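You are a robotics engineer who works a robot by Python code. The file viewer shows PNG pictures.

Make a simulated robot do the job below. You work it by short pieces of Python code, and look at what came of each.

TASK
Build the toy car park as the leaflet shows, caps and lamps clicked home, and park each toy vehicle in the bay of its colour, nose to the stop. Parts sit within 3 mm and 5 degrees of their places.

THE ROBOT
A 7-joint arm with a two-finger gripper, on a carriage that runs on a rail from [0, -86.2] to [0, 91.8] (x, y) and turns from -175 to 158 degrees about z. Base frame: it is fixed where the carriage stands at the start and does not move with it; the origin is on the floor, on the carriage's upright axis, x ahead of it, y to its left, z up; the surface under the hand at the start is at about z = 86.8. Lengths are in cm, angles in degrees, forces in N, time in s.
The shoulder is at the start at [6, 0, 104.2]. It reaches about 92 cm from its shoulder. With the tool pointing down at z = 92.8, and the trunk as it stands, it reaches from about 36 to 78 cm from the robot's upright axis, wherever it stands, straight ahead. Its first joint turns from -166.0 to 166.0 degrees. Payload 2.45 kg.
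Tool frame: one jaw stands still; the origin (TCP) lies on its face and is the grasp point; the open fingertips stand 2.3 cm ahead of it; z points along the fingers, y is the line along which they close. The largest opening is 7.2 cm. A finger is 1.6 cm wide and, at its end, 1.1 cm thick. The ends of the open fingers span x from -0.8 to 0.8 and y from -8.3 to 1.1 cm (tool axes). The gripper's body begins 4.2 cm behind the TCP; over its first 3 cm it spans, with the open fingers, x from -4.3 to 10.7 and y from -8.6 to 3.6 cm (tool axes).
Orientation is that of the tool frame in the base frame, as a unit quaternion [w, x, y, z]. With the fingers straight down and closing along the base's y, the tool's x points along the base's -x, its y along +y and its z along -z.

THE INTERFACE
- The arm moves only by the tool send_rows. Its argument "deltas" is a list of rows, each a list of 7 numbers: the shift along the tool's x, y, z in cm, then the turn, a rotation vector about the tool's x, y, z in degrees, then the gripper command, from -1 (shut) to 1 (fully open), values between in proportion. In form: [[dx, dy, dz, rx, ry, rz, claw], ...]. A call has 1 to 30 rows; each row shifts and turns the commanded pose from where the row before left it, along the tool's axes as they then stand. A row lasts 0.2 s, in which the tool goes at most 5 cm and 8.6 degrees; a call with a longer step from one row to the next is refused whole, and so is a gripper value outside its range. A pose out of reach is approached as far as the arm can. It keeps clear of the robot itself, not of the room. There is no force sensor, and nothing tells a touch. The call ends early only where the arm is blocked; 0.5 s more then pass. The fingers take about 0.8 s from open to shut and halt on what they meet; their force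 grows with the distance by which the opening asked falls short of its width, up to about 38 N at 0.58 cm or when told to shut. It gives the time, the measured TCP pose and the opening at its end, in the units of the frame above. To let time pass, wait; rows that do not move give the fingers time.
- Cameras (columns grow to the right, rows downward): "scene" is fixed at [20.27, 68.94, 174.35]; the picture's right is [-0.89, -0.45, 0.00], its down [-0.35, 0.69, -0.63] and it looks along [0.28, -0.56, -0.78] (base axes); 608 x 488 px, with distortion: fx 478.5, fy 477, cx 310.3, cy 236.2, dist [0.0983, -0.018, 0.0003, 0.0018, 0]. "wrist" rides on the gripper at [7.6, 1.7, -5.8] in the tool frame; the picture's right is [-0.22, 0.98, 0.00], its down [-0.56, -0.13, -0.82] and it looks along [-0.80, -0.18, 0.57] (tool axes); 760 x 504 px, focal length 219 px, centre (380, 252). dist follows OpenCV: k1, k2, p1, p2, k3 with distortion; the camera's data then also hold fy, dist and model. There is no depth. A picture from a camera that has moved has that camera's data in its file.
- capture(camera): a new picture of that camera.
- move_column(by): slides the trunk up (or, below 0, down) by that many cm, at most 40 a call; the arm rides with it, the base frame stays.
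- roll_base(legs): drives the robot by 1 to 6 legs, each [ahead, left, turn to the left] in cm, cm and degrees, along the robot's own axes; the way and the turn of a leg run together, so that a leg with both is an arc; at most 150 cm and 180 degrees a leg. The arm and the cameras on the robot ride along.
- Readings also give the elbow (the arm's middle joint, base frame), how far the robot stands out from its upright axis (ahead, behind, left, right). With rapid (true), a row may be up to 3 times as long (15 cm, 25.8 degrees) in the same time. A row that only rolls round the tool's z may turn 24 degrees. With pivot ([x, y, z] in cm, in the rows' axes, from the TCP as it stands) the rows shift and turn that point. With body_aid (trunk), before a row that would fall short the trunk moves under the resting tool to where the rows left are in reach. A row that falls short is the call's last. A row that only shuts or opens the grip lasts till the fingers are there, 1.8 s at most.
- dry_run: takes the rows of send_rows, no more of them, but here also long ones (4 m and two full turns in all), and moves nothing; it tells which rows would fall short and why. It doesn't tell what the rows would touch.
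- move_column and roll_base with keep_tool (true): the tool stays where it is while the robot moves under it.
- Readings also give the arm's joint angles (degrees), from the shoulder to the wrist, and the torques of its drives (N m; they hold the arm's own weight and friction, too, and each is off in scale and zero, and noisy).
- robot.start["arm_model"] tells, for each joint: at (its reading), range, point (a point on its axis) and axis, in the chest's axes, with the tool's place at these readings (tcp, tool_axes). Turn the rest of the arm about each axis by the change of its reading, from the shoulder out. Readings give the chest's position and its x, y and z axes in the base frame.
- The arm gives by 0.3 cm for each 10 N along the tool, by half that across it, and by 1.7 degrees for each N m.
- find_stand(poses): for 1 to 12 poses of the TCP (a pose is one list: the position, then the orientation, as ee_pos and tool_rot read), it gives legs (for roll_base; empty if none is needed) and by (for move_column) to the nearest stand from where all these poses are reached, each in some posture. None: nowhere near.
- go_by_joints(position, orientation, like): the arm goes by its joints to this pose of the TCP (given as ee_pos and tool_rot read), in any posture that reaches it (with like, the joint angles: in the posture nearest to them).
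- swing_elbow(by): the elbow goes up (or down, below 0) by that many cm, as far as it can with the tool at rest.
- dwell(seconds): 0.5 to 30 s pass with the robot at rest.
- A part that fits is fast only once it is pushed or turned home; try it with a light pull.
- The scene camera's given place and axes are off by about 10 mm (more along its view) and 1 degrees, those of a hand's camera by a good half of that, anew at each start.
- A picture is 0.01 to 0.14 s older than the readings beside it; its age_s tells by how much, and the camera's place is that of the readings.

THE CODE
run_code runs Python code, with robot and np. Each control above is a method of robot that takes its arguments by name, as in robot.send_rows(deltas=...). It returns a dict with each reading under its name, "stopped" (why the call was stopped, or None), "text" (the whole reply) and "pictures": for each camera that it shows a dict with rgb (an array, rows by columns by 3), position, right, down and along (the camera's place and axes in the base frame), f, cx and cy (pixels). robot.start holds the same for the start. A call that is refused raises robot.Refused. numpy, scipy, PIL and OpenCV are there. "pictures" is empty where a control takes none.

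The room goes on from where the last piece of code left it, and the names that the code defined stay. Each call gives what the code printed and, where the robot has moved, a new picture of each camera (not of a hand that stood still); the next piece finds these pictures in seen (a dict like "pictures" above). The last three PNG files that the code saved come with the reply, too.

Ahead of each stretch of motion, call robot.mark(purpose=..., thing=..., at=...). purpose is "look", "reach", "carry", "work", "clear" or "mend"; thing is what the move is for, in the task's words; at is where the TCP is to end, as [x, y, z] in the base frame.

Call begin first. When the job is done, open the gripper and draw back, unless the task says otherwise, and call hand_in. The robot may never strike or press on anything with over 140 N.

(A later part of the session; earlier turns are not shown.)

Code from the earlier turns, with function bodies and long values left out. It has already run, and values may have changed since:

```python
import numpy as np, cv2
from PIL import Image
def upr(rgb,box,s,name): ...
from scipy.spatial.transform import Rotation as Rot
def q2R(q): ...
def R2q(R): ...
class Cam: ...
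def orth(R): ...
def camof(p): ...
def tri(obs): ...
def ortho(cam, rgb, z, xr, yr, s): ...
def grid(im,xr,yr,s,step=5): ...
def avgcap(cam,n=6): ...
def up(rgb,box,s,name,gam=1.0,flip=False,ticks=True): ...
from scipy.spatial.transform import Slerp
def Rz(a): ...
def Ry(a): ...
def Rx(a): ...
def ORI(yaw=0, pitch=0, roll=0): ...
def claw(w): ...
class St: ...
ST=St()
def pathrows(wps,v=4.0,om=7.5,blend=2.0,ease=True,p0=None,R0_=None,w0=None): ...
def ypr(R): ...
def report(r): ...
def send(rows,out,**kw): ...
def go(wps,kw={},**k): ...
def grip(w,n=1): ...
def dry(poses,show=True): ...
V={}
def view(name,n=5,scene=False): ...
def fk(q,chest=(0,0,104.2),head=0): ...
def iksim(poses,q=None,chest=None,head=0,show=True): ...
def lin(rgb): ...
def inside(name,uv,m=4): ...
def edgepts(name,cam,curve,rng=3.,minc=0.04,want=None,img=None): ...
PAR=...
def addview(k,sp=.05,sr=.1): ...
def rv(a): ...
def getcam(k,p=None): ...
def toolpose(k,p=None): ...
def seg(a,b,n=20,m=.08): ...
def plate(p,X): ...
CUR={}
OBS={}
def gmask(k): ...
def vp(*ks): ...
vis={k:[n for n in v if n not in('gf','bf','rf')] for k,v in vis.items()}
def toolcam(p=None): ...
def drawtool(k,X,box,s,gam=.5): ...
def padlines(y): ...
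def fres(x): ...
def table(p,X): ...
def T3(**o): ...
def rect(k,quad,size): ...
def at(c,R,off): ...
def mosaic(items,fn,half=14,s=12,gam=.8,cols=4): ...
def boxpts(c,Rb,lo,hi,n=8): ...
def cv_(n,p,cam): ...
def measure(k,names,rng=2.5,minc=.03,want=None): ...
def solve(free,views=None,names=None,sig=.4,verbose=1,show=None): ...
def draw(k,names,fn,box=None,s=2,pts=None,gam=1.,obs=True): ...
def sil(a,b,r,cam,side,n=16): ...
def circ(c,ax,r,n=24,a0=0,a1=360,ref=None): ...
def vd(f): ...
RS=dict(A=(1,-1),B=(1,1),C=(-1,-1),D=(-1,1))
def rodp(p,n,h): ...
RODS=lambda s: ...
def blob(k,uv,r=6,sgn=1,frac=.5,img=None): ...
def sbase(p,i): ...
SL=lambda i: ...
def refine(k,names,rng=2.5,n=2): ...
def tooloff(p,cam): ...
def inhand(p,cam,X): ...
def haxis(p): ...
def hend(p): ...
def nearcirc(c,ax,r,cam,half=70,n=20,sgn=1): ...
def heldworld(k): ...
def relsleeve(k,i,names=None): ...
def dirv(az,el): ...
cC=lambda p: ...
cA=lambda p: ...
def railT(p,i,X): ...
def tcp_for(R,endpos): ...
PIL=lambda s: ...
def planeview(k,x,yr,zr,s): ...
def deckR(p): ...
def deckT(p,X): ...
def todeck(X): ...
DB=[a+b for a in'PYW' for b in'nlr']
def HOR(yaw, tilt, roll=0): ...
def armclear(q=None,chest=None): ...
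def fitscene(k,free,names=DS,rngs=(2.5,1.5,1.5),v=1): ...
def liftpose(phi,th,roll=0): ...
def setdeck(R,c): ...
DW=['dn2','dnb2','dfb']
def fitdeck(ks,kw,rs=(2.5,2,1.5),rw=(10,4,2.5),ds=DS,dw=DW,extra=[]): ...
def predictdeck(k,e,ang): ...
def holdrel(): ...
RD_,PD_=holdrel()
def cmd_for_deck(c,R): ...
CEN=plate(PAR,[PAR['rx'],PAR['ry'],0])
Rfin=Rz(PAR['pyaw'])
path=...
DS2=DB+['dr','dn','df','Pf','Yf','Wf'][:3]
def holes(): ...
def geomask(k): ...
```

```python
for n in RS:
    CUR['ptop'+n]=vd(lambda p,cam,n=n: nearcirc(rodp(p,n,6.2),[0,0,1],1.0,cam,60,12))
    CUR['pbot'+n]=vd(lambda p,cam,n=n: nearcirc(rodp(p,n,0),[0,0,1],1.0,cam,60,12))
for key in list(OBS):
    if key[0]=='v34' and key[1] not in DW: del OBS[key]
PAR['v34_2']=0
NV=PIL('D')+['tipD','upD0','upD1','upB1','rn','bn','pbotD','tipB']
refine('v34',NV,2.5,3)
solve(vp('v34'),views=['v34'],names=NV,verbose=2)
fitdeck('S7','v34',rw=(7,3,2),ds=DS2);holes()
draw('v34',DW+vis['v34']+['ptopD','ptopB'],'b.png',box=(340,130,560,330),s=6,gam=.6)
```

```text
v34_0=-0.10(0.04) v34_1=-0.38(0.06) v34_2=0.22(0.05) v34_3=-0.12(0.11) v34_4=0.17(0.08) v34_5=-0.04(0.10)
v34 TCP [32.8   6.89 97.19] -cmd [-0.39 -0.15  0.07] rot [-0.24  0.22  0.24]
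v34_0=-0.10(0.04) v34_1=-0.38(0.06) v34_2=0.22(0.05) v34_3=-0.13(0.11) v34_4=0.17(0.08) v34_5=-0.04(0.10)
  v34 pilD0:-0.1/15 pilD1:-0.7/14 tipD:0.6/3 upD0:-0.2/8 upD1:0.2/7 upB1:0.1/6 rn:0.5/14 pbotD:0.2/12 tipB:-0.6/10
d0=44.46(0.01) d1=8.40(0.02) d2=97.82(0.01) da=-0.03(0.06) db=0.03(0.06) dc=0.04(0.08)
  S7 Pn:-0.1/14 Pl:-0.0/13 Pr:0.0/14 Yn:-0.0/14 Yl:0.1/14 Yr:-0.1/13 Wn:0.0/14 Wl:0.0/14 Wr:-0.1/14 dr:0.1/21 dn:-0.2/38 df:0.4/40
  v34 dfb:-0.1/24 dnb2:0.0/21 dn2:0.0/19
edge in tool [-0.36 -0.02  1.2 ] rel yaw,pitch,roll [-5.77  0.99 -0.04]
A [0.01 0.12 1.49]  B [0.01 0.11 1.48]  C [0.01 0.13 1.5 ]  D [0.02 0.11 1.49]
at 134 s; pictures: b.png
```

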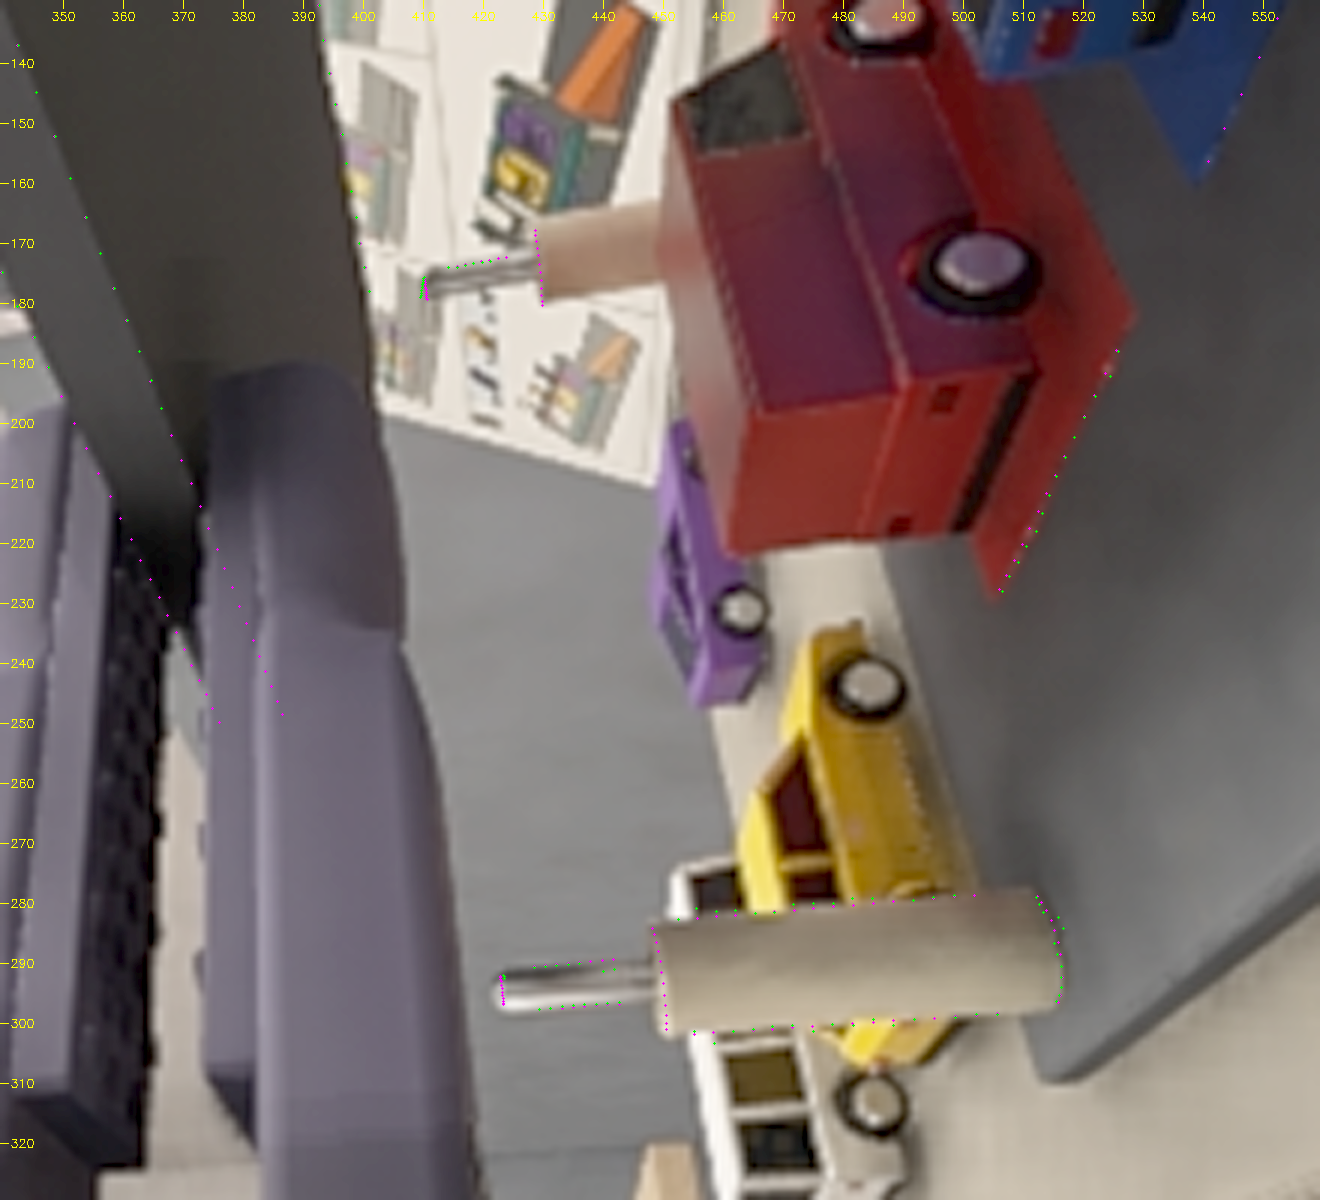

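```python
p=ST.p+[0,-.09,0]
go([(p+[0,0,-1.2],None,None,.5)]);view('v35',8,scene=True);addview('v35',.12,.15);geomask('v35');V['S8']=dict(rgb=V['v35']['scene'])
PAR['d2']-=1.2;PAR['d1']-=.09
refine('v35',NV[:2]+['upD0','upD1','rn','pbotD','ptopD','ptopB'],2.5,3)
fitdeck('S8','v35',rw=(7,3,2),ds=DS2);holes()
mosaic([('S8',getcam('S8').proj(deckT(PAR,[9*RS[n][0],14.5*RS[n][1],0]))) for n in RS],'a.png',half=7,s=26)
draw('v35',DW+vis['v35']+['tipB','tipD'],'b.png',box=(340,130,560,330),s=6,gam=.6)
```

```text
t 135.2 ee [32.83  7.01 95.77] err [-0.36  0.07 -0.15] rerr [-0.01  0.1   0.22] w 0.61 stop None
   q [-103.7, 57.6, -33.5, 118.4, 102.1, -73.3, -73.4] tq [0.02, -22.47, -6.89, -2.55, -0.15, -1.71, -0.05] chest [0.01, -37.59, 104.33]
v35_0=0.02(0.05) v35_1=-0.09(0.06) v35_2=0.14(0.05) v35_3=-0.16(0.11) v35_4=-0.17(0.07) v35_5=0.11(0.12)
v35 TCP [32.84  7.09 95.81] -cmd [-0.34  0.15 -0.11] rot [-0.36 -0.1   0.29]
d0=44.45(0.01) d1=8.22(0.02) d2=96.48(0.01) da=-0.11(0.07) db=-0.27(0.05) dc=0.09(0.08)
  S8 Pn:-0.0/14 Pl:-0.0/13 Pr:0.1/14 Yn:0.0/14 Yl:0.1/14 Yr:-0.1/13 Wn:-0.0/14 Wl:0.0/14 Wr:-0.2/14 dr:0.2/13 dn:-0.2/36 df:0.4/40
  v35 dn2:0.1/18 dnb2:-0.0/20 dfb:-0.1/24
edge in tool [ 0.03 -0.01  1.11] rel yaw,pitch,roll [-5.77  1.01  0.01]
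A [ 0.01 -0.05  0.23]  B [-0.   -0.07  0.17]  C [ 0.02 -0.06  0.14]  D [-0.   -0.08  0.09]
at 135 s; pictures: scene, wrist, a.png, b.png
```

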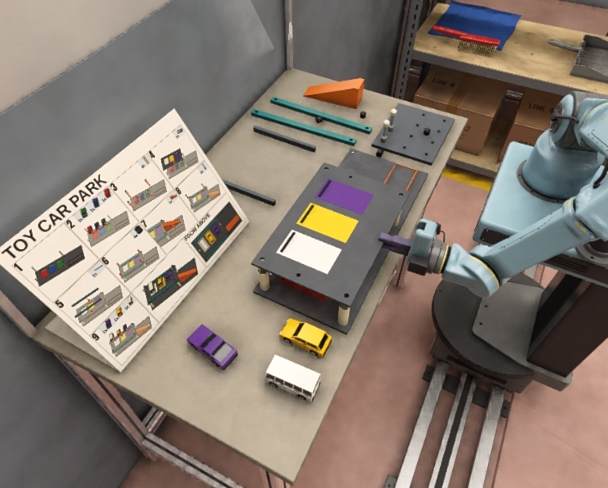

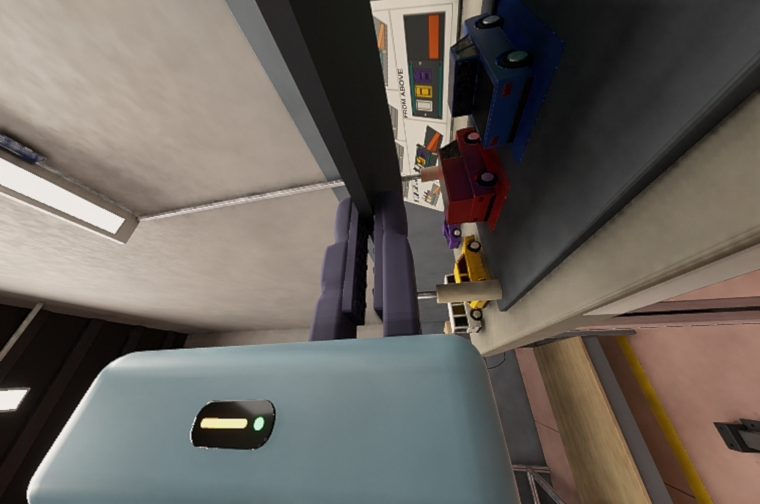

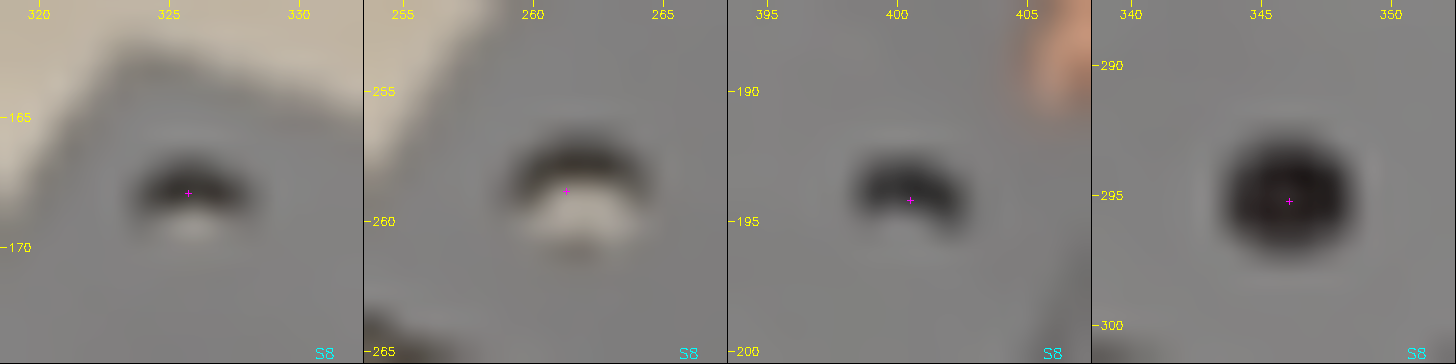

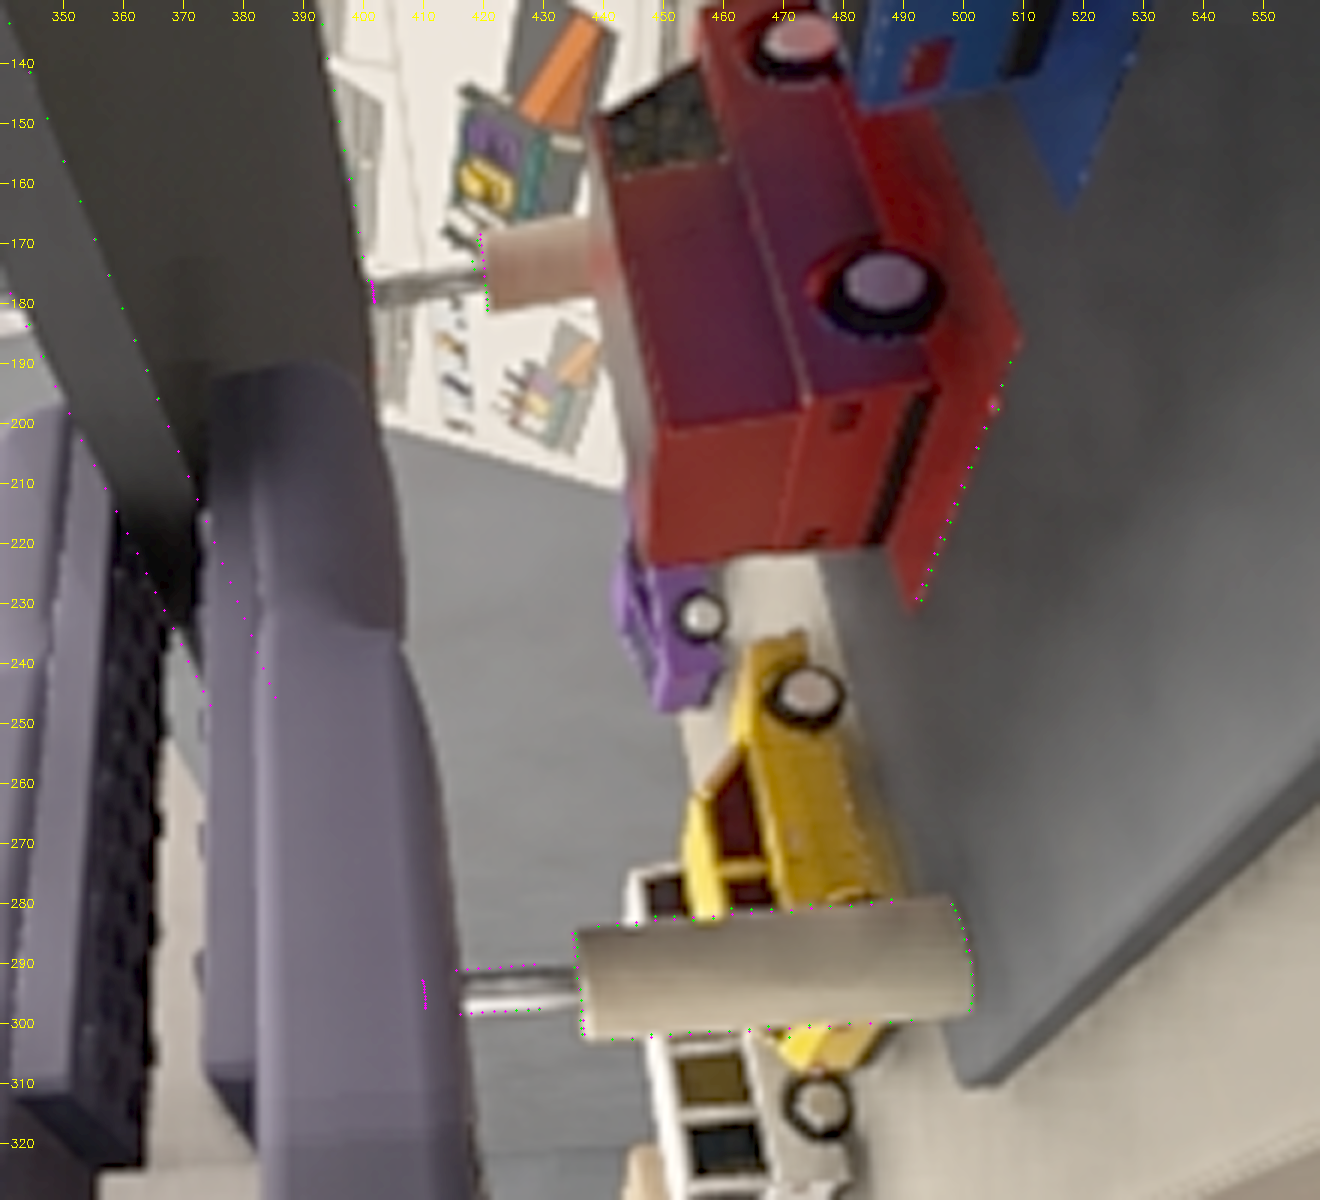

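```python
p=ST.p+[0,.04,0]
go([(p+[0,0,-1.2],None,None,.35)]);view('v36',6,scene=True);addview('v36',.12,.15);geomask('v36');V['S9']=dict(rgb=V['v36']['scene'])
PAR['d2']-=1.2;PAR['d1']+=.04
refine('v36',NV[:2]+['rn','pbotD','ptopD','ptopB'],2.5,3)
fitdeck('S9','v36',rw=(7,3,2),ds=DS2);holes()
mosaic([('S9',getcam('S9').proj(deckT(PAR,[9*RS[n][0],14.5*RS[n][1],0]))) for n in RS],'a.png',half=9,s=20)
```

```text
t 136.6 ee [32.96  7.   94.73] err [-0.23  0.02  0.01] rerr [-0.01  0.1   0.22] w 0.61 stop None
   q [-103.6, 59.3, -33.2, 117.8, 102.5, -73.3, -72.5] tq [-0.05, -22.07, -6.8, -2.65, 0.01, -1.67, -0.13] chest [0.0, -37.6, 104.33]
v36_0=0.02(0.06) v36_1=0.11(0.08) v36_2=0.24(0.05) v36_3=0.10(0.11) v36_4=-0.02(0.08) v36_5=0.05(0.13)
v36 TCP [32.83  7.1  94.68] -cmd [-0.35  0.12 -0.04] rot [-0.11  0.06  0.2 ]
d0=44.45(0.01) d1=8.33(0.02) d2=95.34(0.01) da=-0.00(0.07) db=-0.21(0.05) dc=0.18(0.08)
  S9 Pn:-0.1/14 Pl:-0.0/13 Pr:0.0/14 Yn:0.0/14 Yl:0.1/14 Yr:-0.1/14 Wn:-0.0/14 Wl:0.1/14 Wr:-0.1/14 dr:0.1/10 dn:-0.2/37 df:0.4/40
  v36 dn2:0.1/19 dnb2:-0.0/21 dfb:-0.1/24
edge in tool [-0.05 -0.    1.13] rel yaw,pitch,roll [-5.59  0.9  -0.13]
A [ 0.03  0.07 -0.95]  B [-0.03  0.05 -0.95]  C [ 0.04  0.03 -1.02]  D [-0.02  0.01 -1.02]
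at 137 s; pictures: scene, wrist, a.png
```

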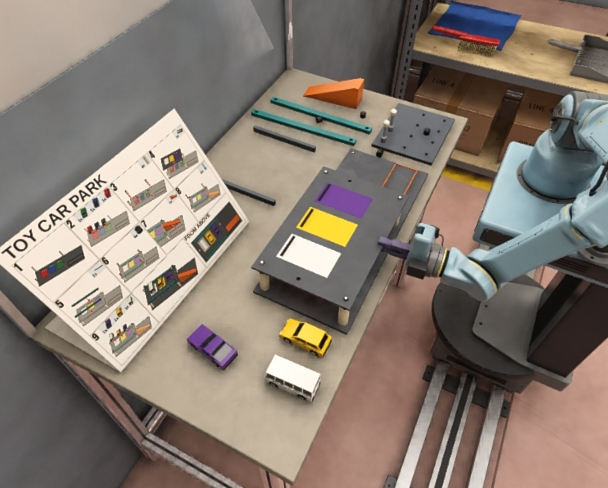

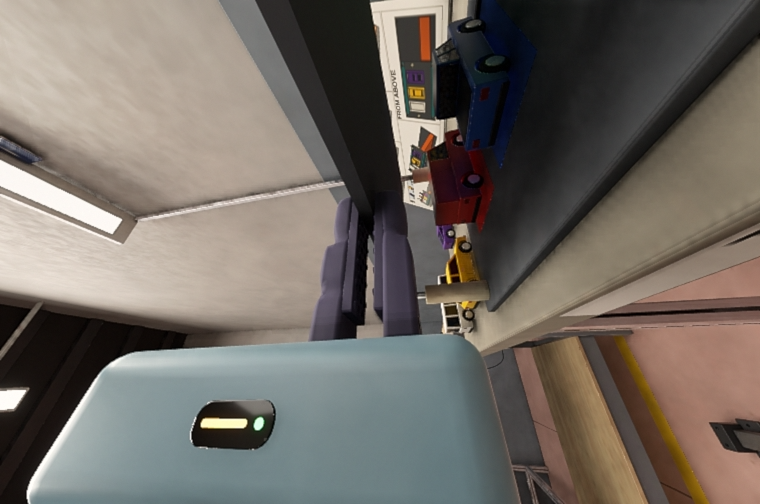

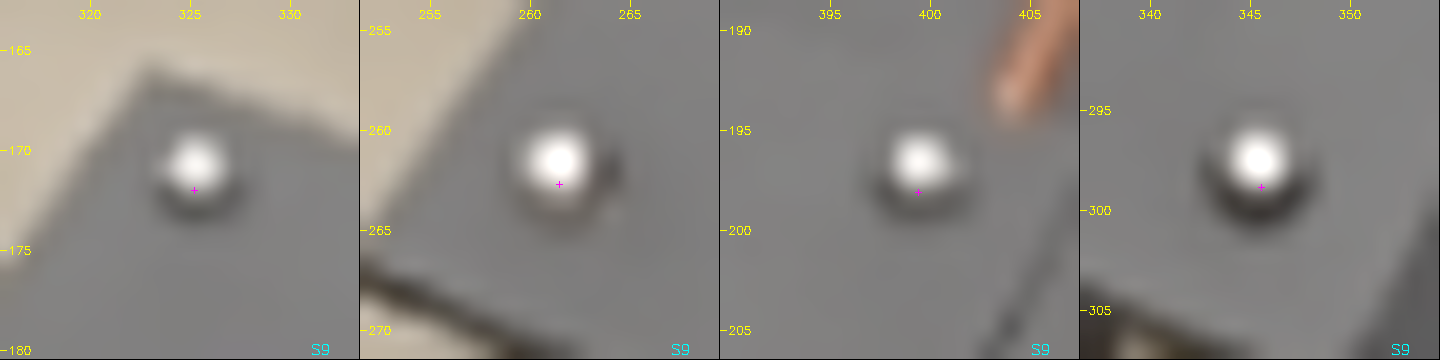

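```python
p=ST.p.copy()
go([(p+[0,0,-1.72],None,None,.5)])
robot.mark(purpose='clear',thing='deck',at=list(p+[-4,-.4,-2]))
grip(1.6);p=ST.p.copy();fw=ST.R[:,2]*[1,1,0]
go([(p+[0,0,-.4]-.2*fw,None,None,.7),(p+[0,0,-.4]-3.6*fw,None,2.0,1.8)]);view('v37',6,scene=True)
c1=railT(PAR,1,[0,0,0]);print(c1)
for yw in(2.5,182.5,-177.5):
    iksim([((30,3,101),HOR(8,20)),((45,-12,104),Slerp([0,1],Rot.from_matrix([HOR(8,20),ORI(yw)]))(.55).as_matrix()),((68,-26,100),ORI(yw)),((71,-27.3,88.5),ORI(yw)),((65,-15,102),ORI(yw*.5+45) if yw>0 else ORI(-225)),((53.5,8.3,97),ORI(90))]);print()
```

```text
t 138.0 ee [32.92  7.02 93.09] err [-0.27  0.04  0.09] rerr [-0.11 -0.25  0.22] w 0.61 stop None
   q [-103.4, 61.7, -32.7, 117.0, 103.0, -73.3, -70.9] tq [-0.63, -21.52, -6.32, -1.63, 0.18, -1.3, -0.13] chest [-0.01, -37.6, 104.33]
t 138.5 ee [32.77  7.07 92.91] err [-0.42  0.09 -0.09] rerr [-0.12 -0.02  0.22] w 1.6 stop None
   q [-103.4, 61.8, -32.7, 117.0, 103.1, -73.3, -70.9] tq [-0.5, -21.6, -6.38, -2.11, 0.11, -1.14, -0.01] chest [-0.01, -37.6, 104.33]
t 140.0 ee [29.34  6.57 92.56] err [-0.27 -0.06 -0.04] rerr [-0.12 -0.02  0.22] w 1.93 stop None
   q [-103.8, 59.9, -26.7, 118.6, 108.3, -80.5, -69.3] tq [0.14, -21.4, -5.27, -1.93, -0.03, -1.05, -0.08] chest [0.0, -37.6, 104.37]
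[ 70.98 -28.19  86.05]
[ 30.   3. 101.] [ 98.  -0. -70.] q [-96.  34. -20. 129.  98. -64. -90.] elb [  5. -12. 136.] err 0.0 
[ 45. -12. 104.] [ 45.  16. -31.] q [ -59.   21.  -18.  119.  143.  -39. -128.] elb [ 16. -23. 141.] err 0.0 
[ 68. -26. 100.] [ 2. -0.  0.] q [ -11.   47.   -0.   69.  201.  -75. -151.] elb [ 38. -32. 129.] err 0.0 LIM
[ 71.  -27.3  88.5] [ 2. -0.  0.] q [  -9.   59.   -1.   65.  199.  -65. -156.] elb [ 42. -32. 122.] err 0.0 LIM
[ 65. -15. 102.] [46. -0.  0.] q [ -16.   47.   10.   67.  194.  -79. -178.] elb [ 37. -28. 130.] err 0.0 LIM
[53.5  8.3 97. ] [90. -0.  0.] q [ -35.   55.   20.   61.  185.  -79. -194.] elb [ 34. -16. 125.] err 0.0 LIM

[ 30.   3. 101.] [ 98.  -0. -70.] q [-96.  34. -20. 129.  98. -64. -90.] elb [  5. -12. 136.] err 0.0 
[ 45. -12. 104.] [145. -14. -31.] q [ -36.   15.   -3.  128.   12.    4. -129.] elb [ 17. -30. 143.] err 0.0 
[ 68. -26. 100.] [-178.   -0.    0.] q [  -8.   47.    6.   69.  -26.   75. -190.] elb [ 38. -33. 129.] err 0.0 LIM
[ 71.  -27.3  88.5] [-178.   -0.    0.] q [  -6.   59.    6.   65.  -24.   65. -188.] elb [ 43. -33. 122.] err 0.0 LIM
[ 65. -15. 102.] [136.  -0.   0.] q [ -24.   46.   -6.   67.  -17.   78. -141.] elb [ 35. -25. 130.] err 0.0 
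[53.5  8.3 97. ] [90. -0.  0.] q [-52.  55. -18.  61.  -6.  78. -77.] elb [ 29. -11. 125.] err 0.0 

[ 30.   3. 101.] [ 98.  -0. -70.] q [-96.  34. -20. 129.  98. -64. -90.] elb [  5. -12. 136.] err 0.0 
[ 45. -12. 104.] [145. -14. -31.] q [ -36.   15.   -3.  128.   12.    4. -129.] elb [ 17. -30. 143.] err 0.0 
[ 68. -26. 100.] [-177.   -0.    0.] q [  -8.   47.    6.   69.  -26.   75. -190.] elb [ 38. -33. 129.] err 0.0 LIM
[ 71.  -27.3  88.5] [-177.   -0.    0.] q [  -6.   59.    6.   65.  -24.   65. -188.] elb [ 43. -33. 122.] err 0.0 LIM
[ 65. -15. 102.] [135.  -0.   0.] q [ -24.   46.   -7.   67.  -17.   78. -140.] elb [ 35. -25. 130.] err 0.0 
[53.5  8.3 97. ] [90. -0.  0.] q [-52.  55. -18.  61.  -6.  78. -77.] elb [ 29. -11. 125.] err 0.0
at 140 s; pictures: scene, wrist
```

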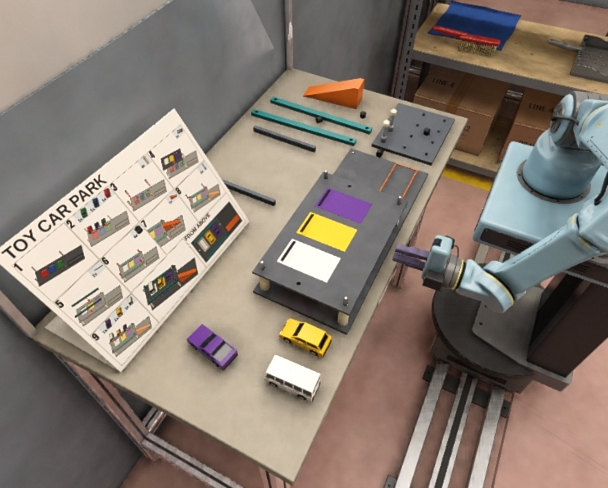

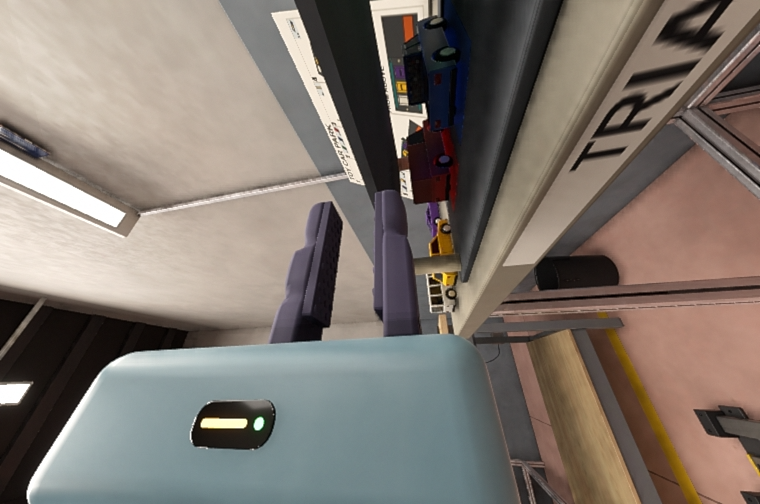

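```python
CH=ST.last['chest position']
def iksolve(p,R,q0):
    q=np.array(q0,float)
    for it in range(60):
        a,b,pts,axs=fk(q,CH);J=np.r_[np.cross(axs,a-pts).T/30,axs.T];e=np.r_[(np.array(p)-a)/30,Rot.from_matrix(R@b.T).as_rotvec()]
        q=q+np.degrees(.5*J.T@np.linalg.solve(J@J.T+1e-4*np.eye(6),e))
    return q
qa=iksim([((29.5,4,101),HOR(8,15))])[0]
qb=iksolve((66,-26,103),ORI(2.5),[-10,42,0,75,-22,78,-10]);print(qb)
jp=[fk(qa+(qb-qa)*s,CH)[:2] for s in np.linspace(0,1,9)]
for p,R in jp: print(p,ypr(R),R[:,2])
iksim(jp+[((71,-27.3,88.5),ORI(2.5)),((53.5,8.3,97),ORI(90))]);
```

```text
[ 29.5   4.  101. ] [ 98.  -0. -75.] q [-98.  37. -22. 128. 100. -69. -86.] elb [  3. -11. 135.] err 0.0 
[-10.29  42.48   1.18  73.14 -22.2   75.93 -12.28]
[ 29.5   4.  101. ] [ 98.   0. -75.] [ 0.96  0.13 -0.26]
[34.5   7.9  98.58] [ 96.55  17.11 -62.54] [ 0.87  0.24 -0.44]
[39.58 10.31 97.2 ] [ 89.54  29.96 -47.69] [ 0.74  0.33 -0.58]
[44.78 10.6  96.69] [ 77.19  36.63 -30.04] [ 0.6   0.39 -0.69]
[50.08  8.32 96.84] [ 62.32  36.17 -12.83] [ 0.46  0.41 -0.79]
[55.31  3.29 97.49] [48.33 29.75 -0.51] [ 0.34  0.36 -0.87]
[60.08 -4.41 98.65] [35.26 19.87  5.32] [ 0.22  0.27 -0.94]
[ 63.86 -14.41 100.44] [20.78  9.1   5.2 ] [ 0.12  0.14 -0.98]
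[ 66. -26. 103.] [ 2.5 -0.   0. ] [-0.  0. -1.]
[ 29.5   4.  101. ] [ 98.   0. -75.] q [-98.  37. -22. 128. 100. -69. -86.] elb [  3. -11. 135.] err 0.0 
[34.5   7.9  98.58] [ 97.  17. -63.] q [-86.  37. -17. 121.  85. -52. -77.] elb [  9. -10. 134.] err 0.0 
[39.58 10.31 97.2 ] [ 90.  30. -48.] q [-73.  38. -12. 114.  71. -35. -69.] elb [ 15. -11. 134.] err 0.0 
[44.78 10.6  96.69] [ 77.  37. -30.] q [-60.  38.  -6. 107.  62. -18. -67.] elb [ 20. -13. 134.] err 0.0 
[50.08  8.32 96.84] [ 62.  36. -13.] q [-58.  40. -15. 100.  62.   6. -72.] elb [ 22. -14. 133.] err 0.0 
[55.31  3.29 97.49] [48. 30. -1.] q [-57.  43. -28.  94.  50.  31. -64.] elb [ 24. -13. 132.] err 0.0 
[60.08 -4.41 98.65] [35. 20.  5.] q [-51.  46. -36.  87.  37.  51. -56.] elb [ 27. -15. 130.] err 0.0 
[ 63.86 -14.41 100.44] [21.  9.  5.] q [-44.  48. -43.  80.  25.  69. -49.] elb [ 31. -17. 129.] err 0.0 
[ 66. -26. 103.] [ 2. -0.  0.] q [-36.  51. -50.  73.  13.  86. -42.] elb [ 35. -21. 128.] err 0.0 
[ 71.  -27.3  88.5] [ 2. -0.  0.] q [-29.  67. -45.  65.  24.  77. -40.] elb [ 41. -21. 118.] err 0.0 
[53.5  8.3 97. ] [90. -0.  0.] q [-56.  56. -27.  61.   1.  80. -82.] elb [ 27.  -9. 124.] err 0.0
at 140 s; pictures: none, as the robot has not moved
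```

```python
R1=ORI(PAR['r1a']);T1=at(c1+[0,0,2.5],R1,[0,.9,0])
path=[((29.5,5.5,97),HOR(7,6),None,2.5),((31,4,102),HOR(10,22)),((38,4,104),ORI(90,30,-47)),((47,2,104),ORI(75,37,-25)),((58,-8,103),ORI(45,25,0)),((68,-24,98.5),ORI(8,3),2.8),(at(T1,R1,[0,.45,-6]),R1),(at(T1,R1,[0,.45,-3.5]),R1,None,2)]
iksim([w[:2] for w in path]);dry([w[:2] for w in path])
robot.mark(purpose='reach',thing='rail',at=list(T1))
go(path[:6]);view('v38',scene=True);addview('v38',.12,.15)
```

```text
[29.5  5.5 97. ] [ 97.  -0. -84.] q [-102.   49.  -25.  124.  102.  -76.  -75.] elb [  1.  -5. 129.] err 0.0 
[ 31.   4. 102.] [100.  -0. -68.] q [-93.  32. -20. 127.  96. -60. -95.] elb [  6. -13. 137.] err 0.0 
[ 38.   4. 104.] [ 90.  30. -47.] q [-74.  24. -14. 125.  70. -32. -75.] elb [ 12. -19. 140.] err 0.0 
[ 47.   2. 104.] [ 75.  37. -25.] q [-50.  25.  -6. 115.  53.  -6. -71.] elb [ 20. -22. 139.] err 0.0 
[ 58.  -8. 103.] [45. 25.  0.] q [-49.  35. -31.  97.  36.  42. -65.] elb [ 25. -19. 136.] err 0.0 
[ 68.  -24.   98.5] [ 8.  3. -0.] q [-35.  55. -45.  72.  18.  78. -42.] elb [ 36. -20. 126.] err 0.0 
[ 70.92 -26.84  94.55] [ 3. -0.  0.] q [-29.  62. -45.  63.  18.  83. -40.] elb [ 40. -22. 121.] err 0.0 
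[ 70.92 -26.84  92.05] [ 3. -0.  0.] q [-29.  64. -44.  64.  20.  80. -39.] elb [ 40. -22. 120.] err 0.0 
every row is in reach
t 145.2 ee [ 67.79 -23.91  98.48] err [-0.21  0.09 -0.02] rerr [0.02 0.01 0.15] w 2.82 stop None
   q [-35.5, 54.6, -46.8, 72.8, 18.8, 78.0, -43.2] tq [0.18, -25.34, -6.03, -6.34, -0.17, -0.1, -0.09] chest [-0.01, -37.6, 104.29]
at 145 s; pictures: scene, wrist
```

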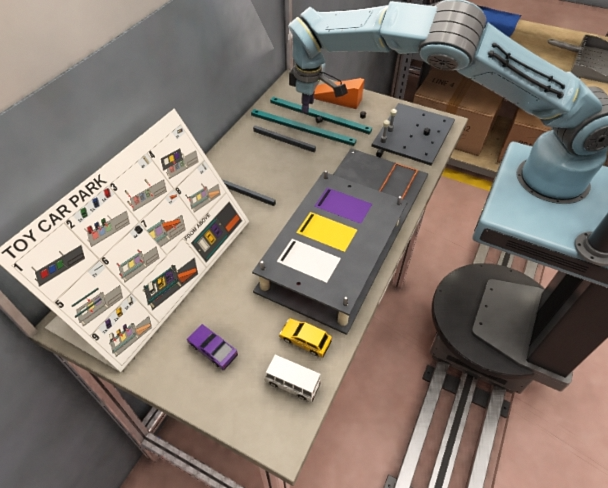

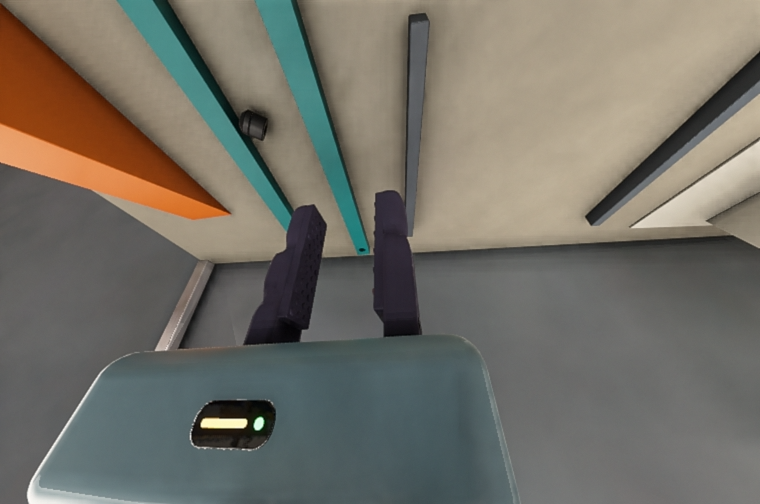

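```python
PAR.update(mx=69.7,my=-45.15,ma=6.3,mL=16.7,mW=5.,mH=6.5,mF=1.2,mT=.15)
def rampT(p,X): return np.asarray(X,float)@Rz(p['ma']).T+[p['mx'],p['my'],p.get('mz',p['pz']-p['pth'])]
def rv_(p,n,s):
    L=p['mL']/2;return np.array({'hb':[-L,0,0],'ht':[-L,0,p['mH']],'k':[-L+p['mF'],0,p['mH']],'lt':[L,0,p['mT']],'lb':[L,0,0]}[n])+[0,s*p['mW']/2,0]
for s,sn in((1,'l'),(-1,'r')):
    for a,b in(('hb','ht'),('k','lt'),('hb','lb'),('ht','k')): CUR['m_%s%s%s'%(a,b,sn)]=lambda p,a=a,b=b,s=s: rampT(p,seg(rv_(p,a,s),rv_(p,b,s),6 if b=='k' else 24,.06))
for a in('hb','ht','k','lt'): CUR['m_'+a]=lambda p,a=a: rampT(p,seg(rv_(p,a,1),rv_(p,a,-1),14,.08))
MALL=[n for n in CUR if n.startswith('m_')]
addview('v24',.15,.2)
Image.fromarray(np.vstack([np.hstack([draw('v24',MALL,None,box=(100,0,340,170),s=3.3),draw('v38',MALL,None,box=(0,60,240,230),s=3.3)]),np.hstack([draw('v18',MALL,None,box=(380,150,620,320),s=3.3),draw('v0',MALL,None,box=(210,180,330,265),s=6.6)])])).save('a.png')
```

```text
at 145 s; pictures: a.png
```

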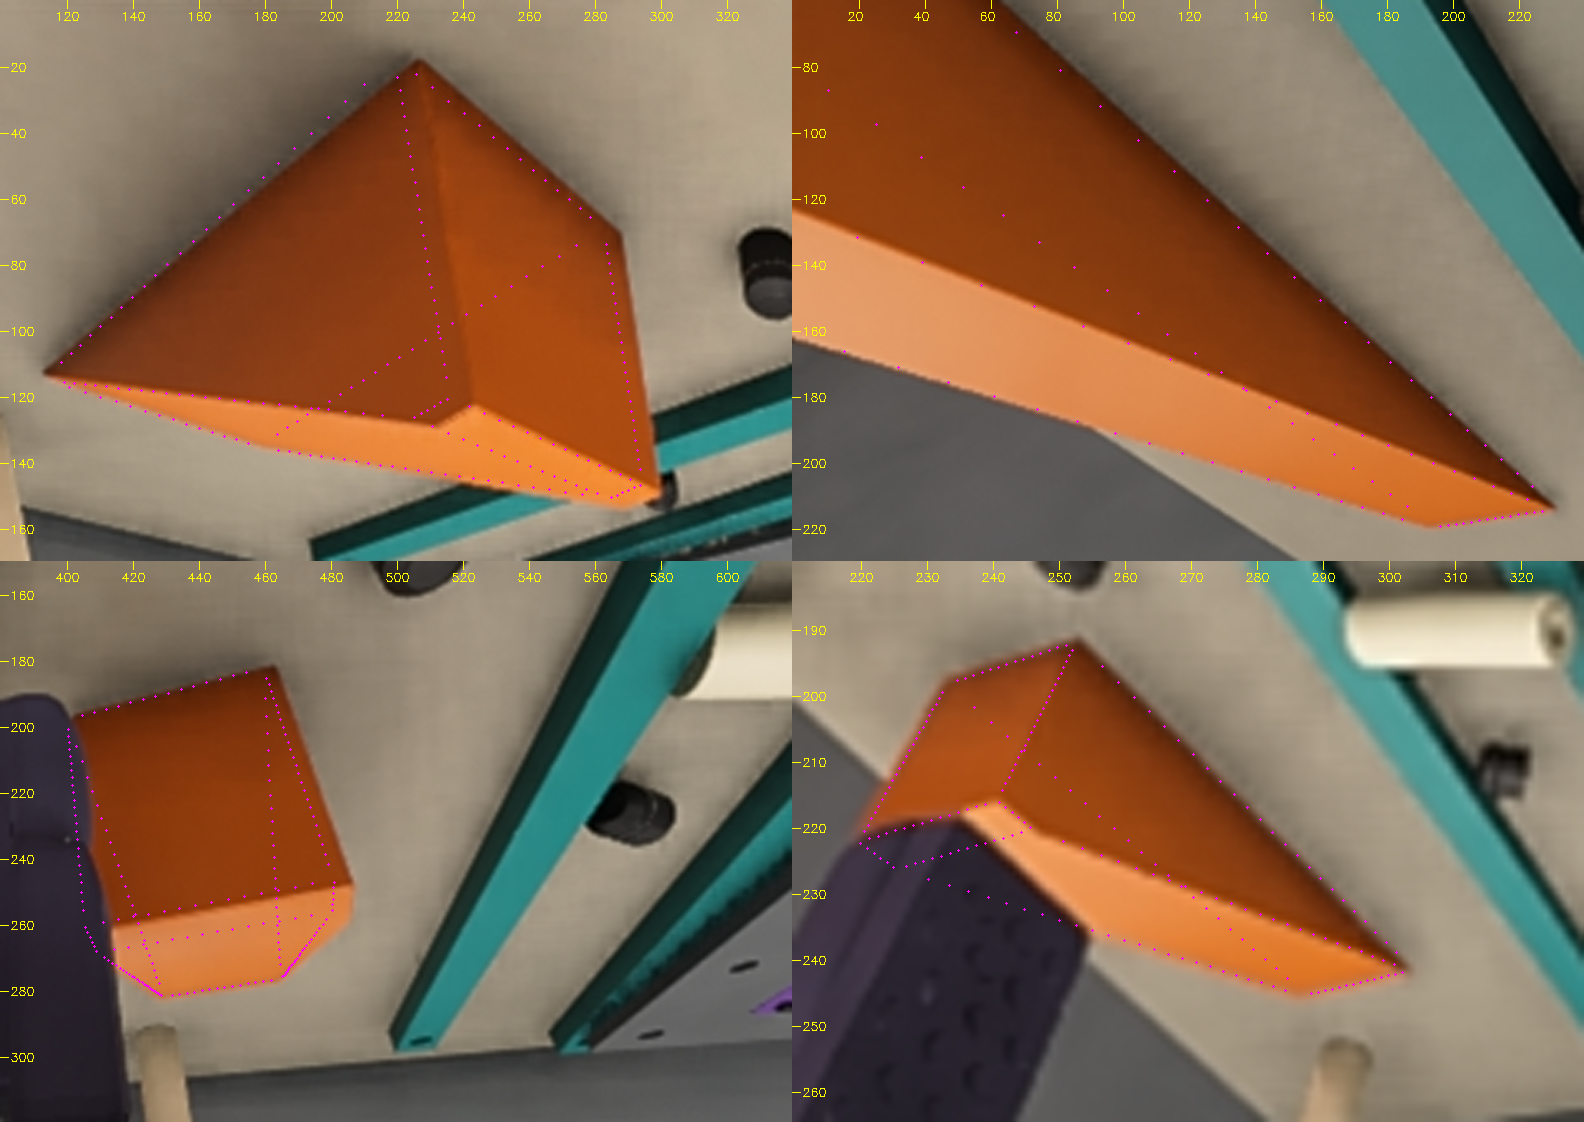

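```python
PAR.update(mx=69.6,mL=17.,mH=6.7,mW=5.05,my=-45.12)
X=getcam('v38').onz(np.array([[410,15.],[428.5,19]]),87.62);print(X)
PAR.update(bx=63.1,by=-21.2,bW=.4,ba=0.)
batT=lambda p,X: np.asarray(X,float)@Rz(p['ba']).T+[p['bx'],p['by'],p['pz']-p['pth']]
CUR['batn']=lambda p: batT(p,seg([0,-p['bW'],0],[0,p['bW'],0],6,.2))
CUR['batl']=lambda p: batT(p,seg([1,p['bW'],1.6],[18,p['bW'],1.6],30,0))
CUR['batr']=lambda p: batT(p,seg([1,-p['bW'],1.6],[18,-p['bW'],1.6],30,0))
CUR['tf']=lambda p: table(p,seg([p['txf'],p['tyr'],0],[p['txf'],0,0],40,.03))
print(getcam('v38').onz(np.array([[420,13.5],[500,246.5],[260,262]]),86.05),getcam('v21').onz(np.array([[40,210.]]),86.05))
draw('v38',['batn','batl','batr','r1tl','r1tr','r1hf','r1ef','r2tr','r2tl','r2bl'],'a.png',box=(100,0,480,290),s=4,gam=.7)
```

```text
[[ 63.08 -21.67  87.62]
 [ 63.3  -20.72  87.62]]
[[ 63.38 -20.97  86.05]
 [ 88.29  -7.3   86.05]
 [ 89.15 -44.58  86.05]] [[ 89.73 -32.78  86.05]]
at 145 s; pictures: a.png
```

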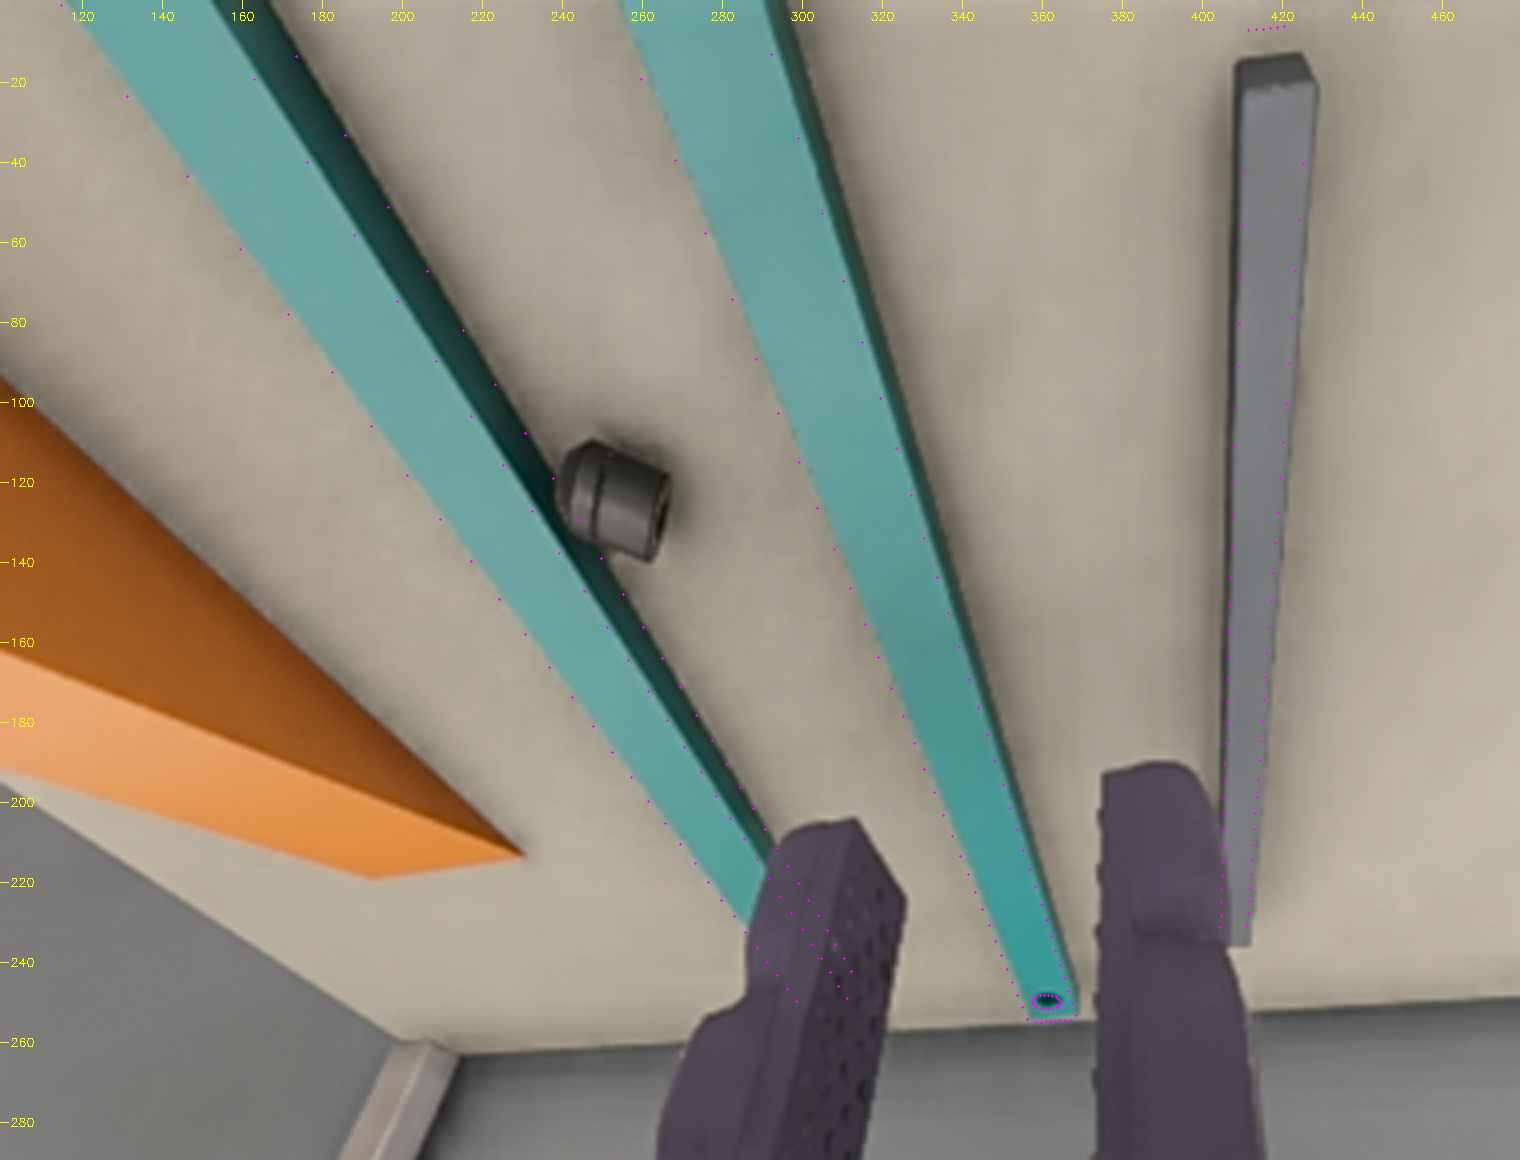

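```python
PAR.update(kr=.9,kc=1.35,kL=1.75,kt=.5)
# cap i: open-end centre (kNx,kNy,kNz), axis toward the closed top (az, el)
def kO(p,i): return np.array([p['k%dx'%i],p['k%dy'%i],p['k%dz'%i]])
def kA(p,i): return dirv(p['k%da'%i],p['k%de'%i])
def capcurves(pre,O,A):
    for sd in(1,-1): CUR[pre+'s%d'%(sd>0)]=vd(lambda p,cam,sd=sd: sil(O(p,cam)+.15*A(p,cam),O(p,cam)+(p['kc']-.1)*A(p,cam),p['kr'],cam,sd,8))
    CUR[pre+'o']=vd(lambda p,cam: nearcirc(O(p,cam),A(p,cam),p['kr'],cam,70,14,sgn=-1 if (cam.pos-O(p,cam))@A(p,cam)<0 else 1))
    CUR[pre+'t']=vd(lambda p,cam: nearcirc(O(p,cam)+p['kL']*A(p,cam),A(p,cam),p['kt'],cam,60,10,sgn=-1 if (cam.pos-O(p,cam))@A(p,cam)>p['kL'] else 1))
    CUR[pre+'c']=vd(lambda p,cam: nearcirc(O(p,cam)+p['kc']*A(p,cam),A(p,cam),p['kr'],cam,85,14,sgn=-1))
    CUR[pre+'T']=vd(lambda p,cam: circ(O(p,cam)+p['kL']*A(p,cam),A(p,cam),p['kt'],16))
for i in(1,2,3,4): capcurves('k%d'%i,lambda p,cam,i=i:kO(p,i),lambda p,cam,i=i:kA(p,i))
KN=lambda i,e=('s0','s1','o','t'):['k%d%s'%(i,x) for x in e]
KP=lambda i:['k%d%s'%(i,x) for x in'xyza']
z=86.05+.9
o=getcam('v21').onz(np.array([251.5,163.5]),z);t=getcam('v21').onz(np.array([257,140.]),z);print(o,t)
PAR.update(k3x=o[0],k3y=o[1],k3z=z,k3a=np.degrees(np.arctan2(*(t-o)[[1,0]])),k3e=0.)
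o=getcam('v17').onz(np.array([361,82.]),z);t=getcam('v17').onz(np.array([343,86.]),z);print(o,t)
PAR.update(k4x=o[0],k4y=o[1],k4z=z,k4a=-90.,k4e=0.)
t=T3(v18=(510,151),v24=(335,91));PAR.update(k1x=t[0],k1y=t[1],k1z=86.05,k1a=0.,k1e=90.)
t=T3(v0=(133,41),v13=(92,222),S0=(426.5,128.5));PAR.update(k2x=t[0],k2y=t[1],k2z=t[2]-1.75,k2a=0.,k2e=90.)
def capmosaic(items,fn,half=24,s=7,cols=4,gam=.55,names=KN):
    tl=[]
    for k,i in items:
        u=getcam(k).proj(kO(PAR,i)+.9*kA(PAR,i));x0,y0=int(u[0])-half,int(u[1])-half
        x0=int(np.clip(x0,0,V[k]['rgb'].shape[1]-2*half));y0=int(np.clip(y0,0,V[k]['rgb'].shape[0]-2*half))
        o=draw(k,names(i),None,(x0,y0,x0+2*half,y0+2*half),s,gam=gam);cv2.putText(o,k,(o.shape[1]-50,o.shape[0]-6),0,.5,(0,255,255),1);tl.append(o)
    while len(tl)%cols: tl.append(tl[0]*0)
    Image.fromarray(np.vstack([np.hstack(tl[i:i+cols]) for i in range(0,len(tl),cols)])).save(fn)
capmosaic([('v21',3),('g6',3),('v38',3),('v18',3),('v17',4),('v21',4),('v12',4),('v0',4),('v18',1),('v24',1),('v17',1),('v0',1),('v0',2),('v12',2),('v13',2),('v24',2)],'a.png',half=26)
```

```text
[ 68.49 -32.44  86.95] [ 67.61 -33.65  86.95]
[ 47.57 -26.96  86.95] [ 47.5  -28.42  86.95]
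[ 57.85 -41.06  87.63] [array([-0.3, -2.5]), array([-0.9,  1.6])]
[ 39.23 -39.97  88.85] [array([-1.2,  0.7]), array([-0.4,  1.6]), array([-0.1,  1. ])]
at 145 s; pictures: a.png
```

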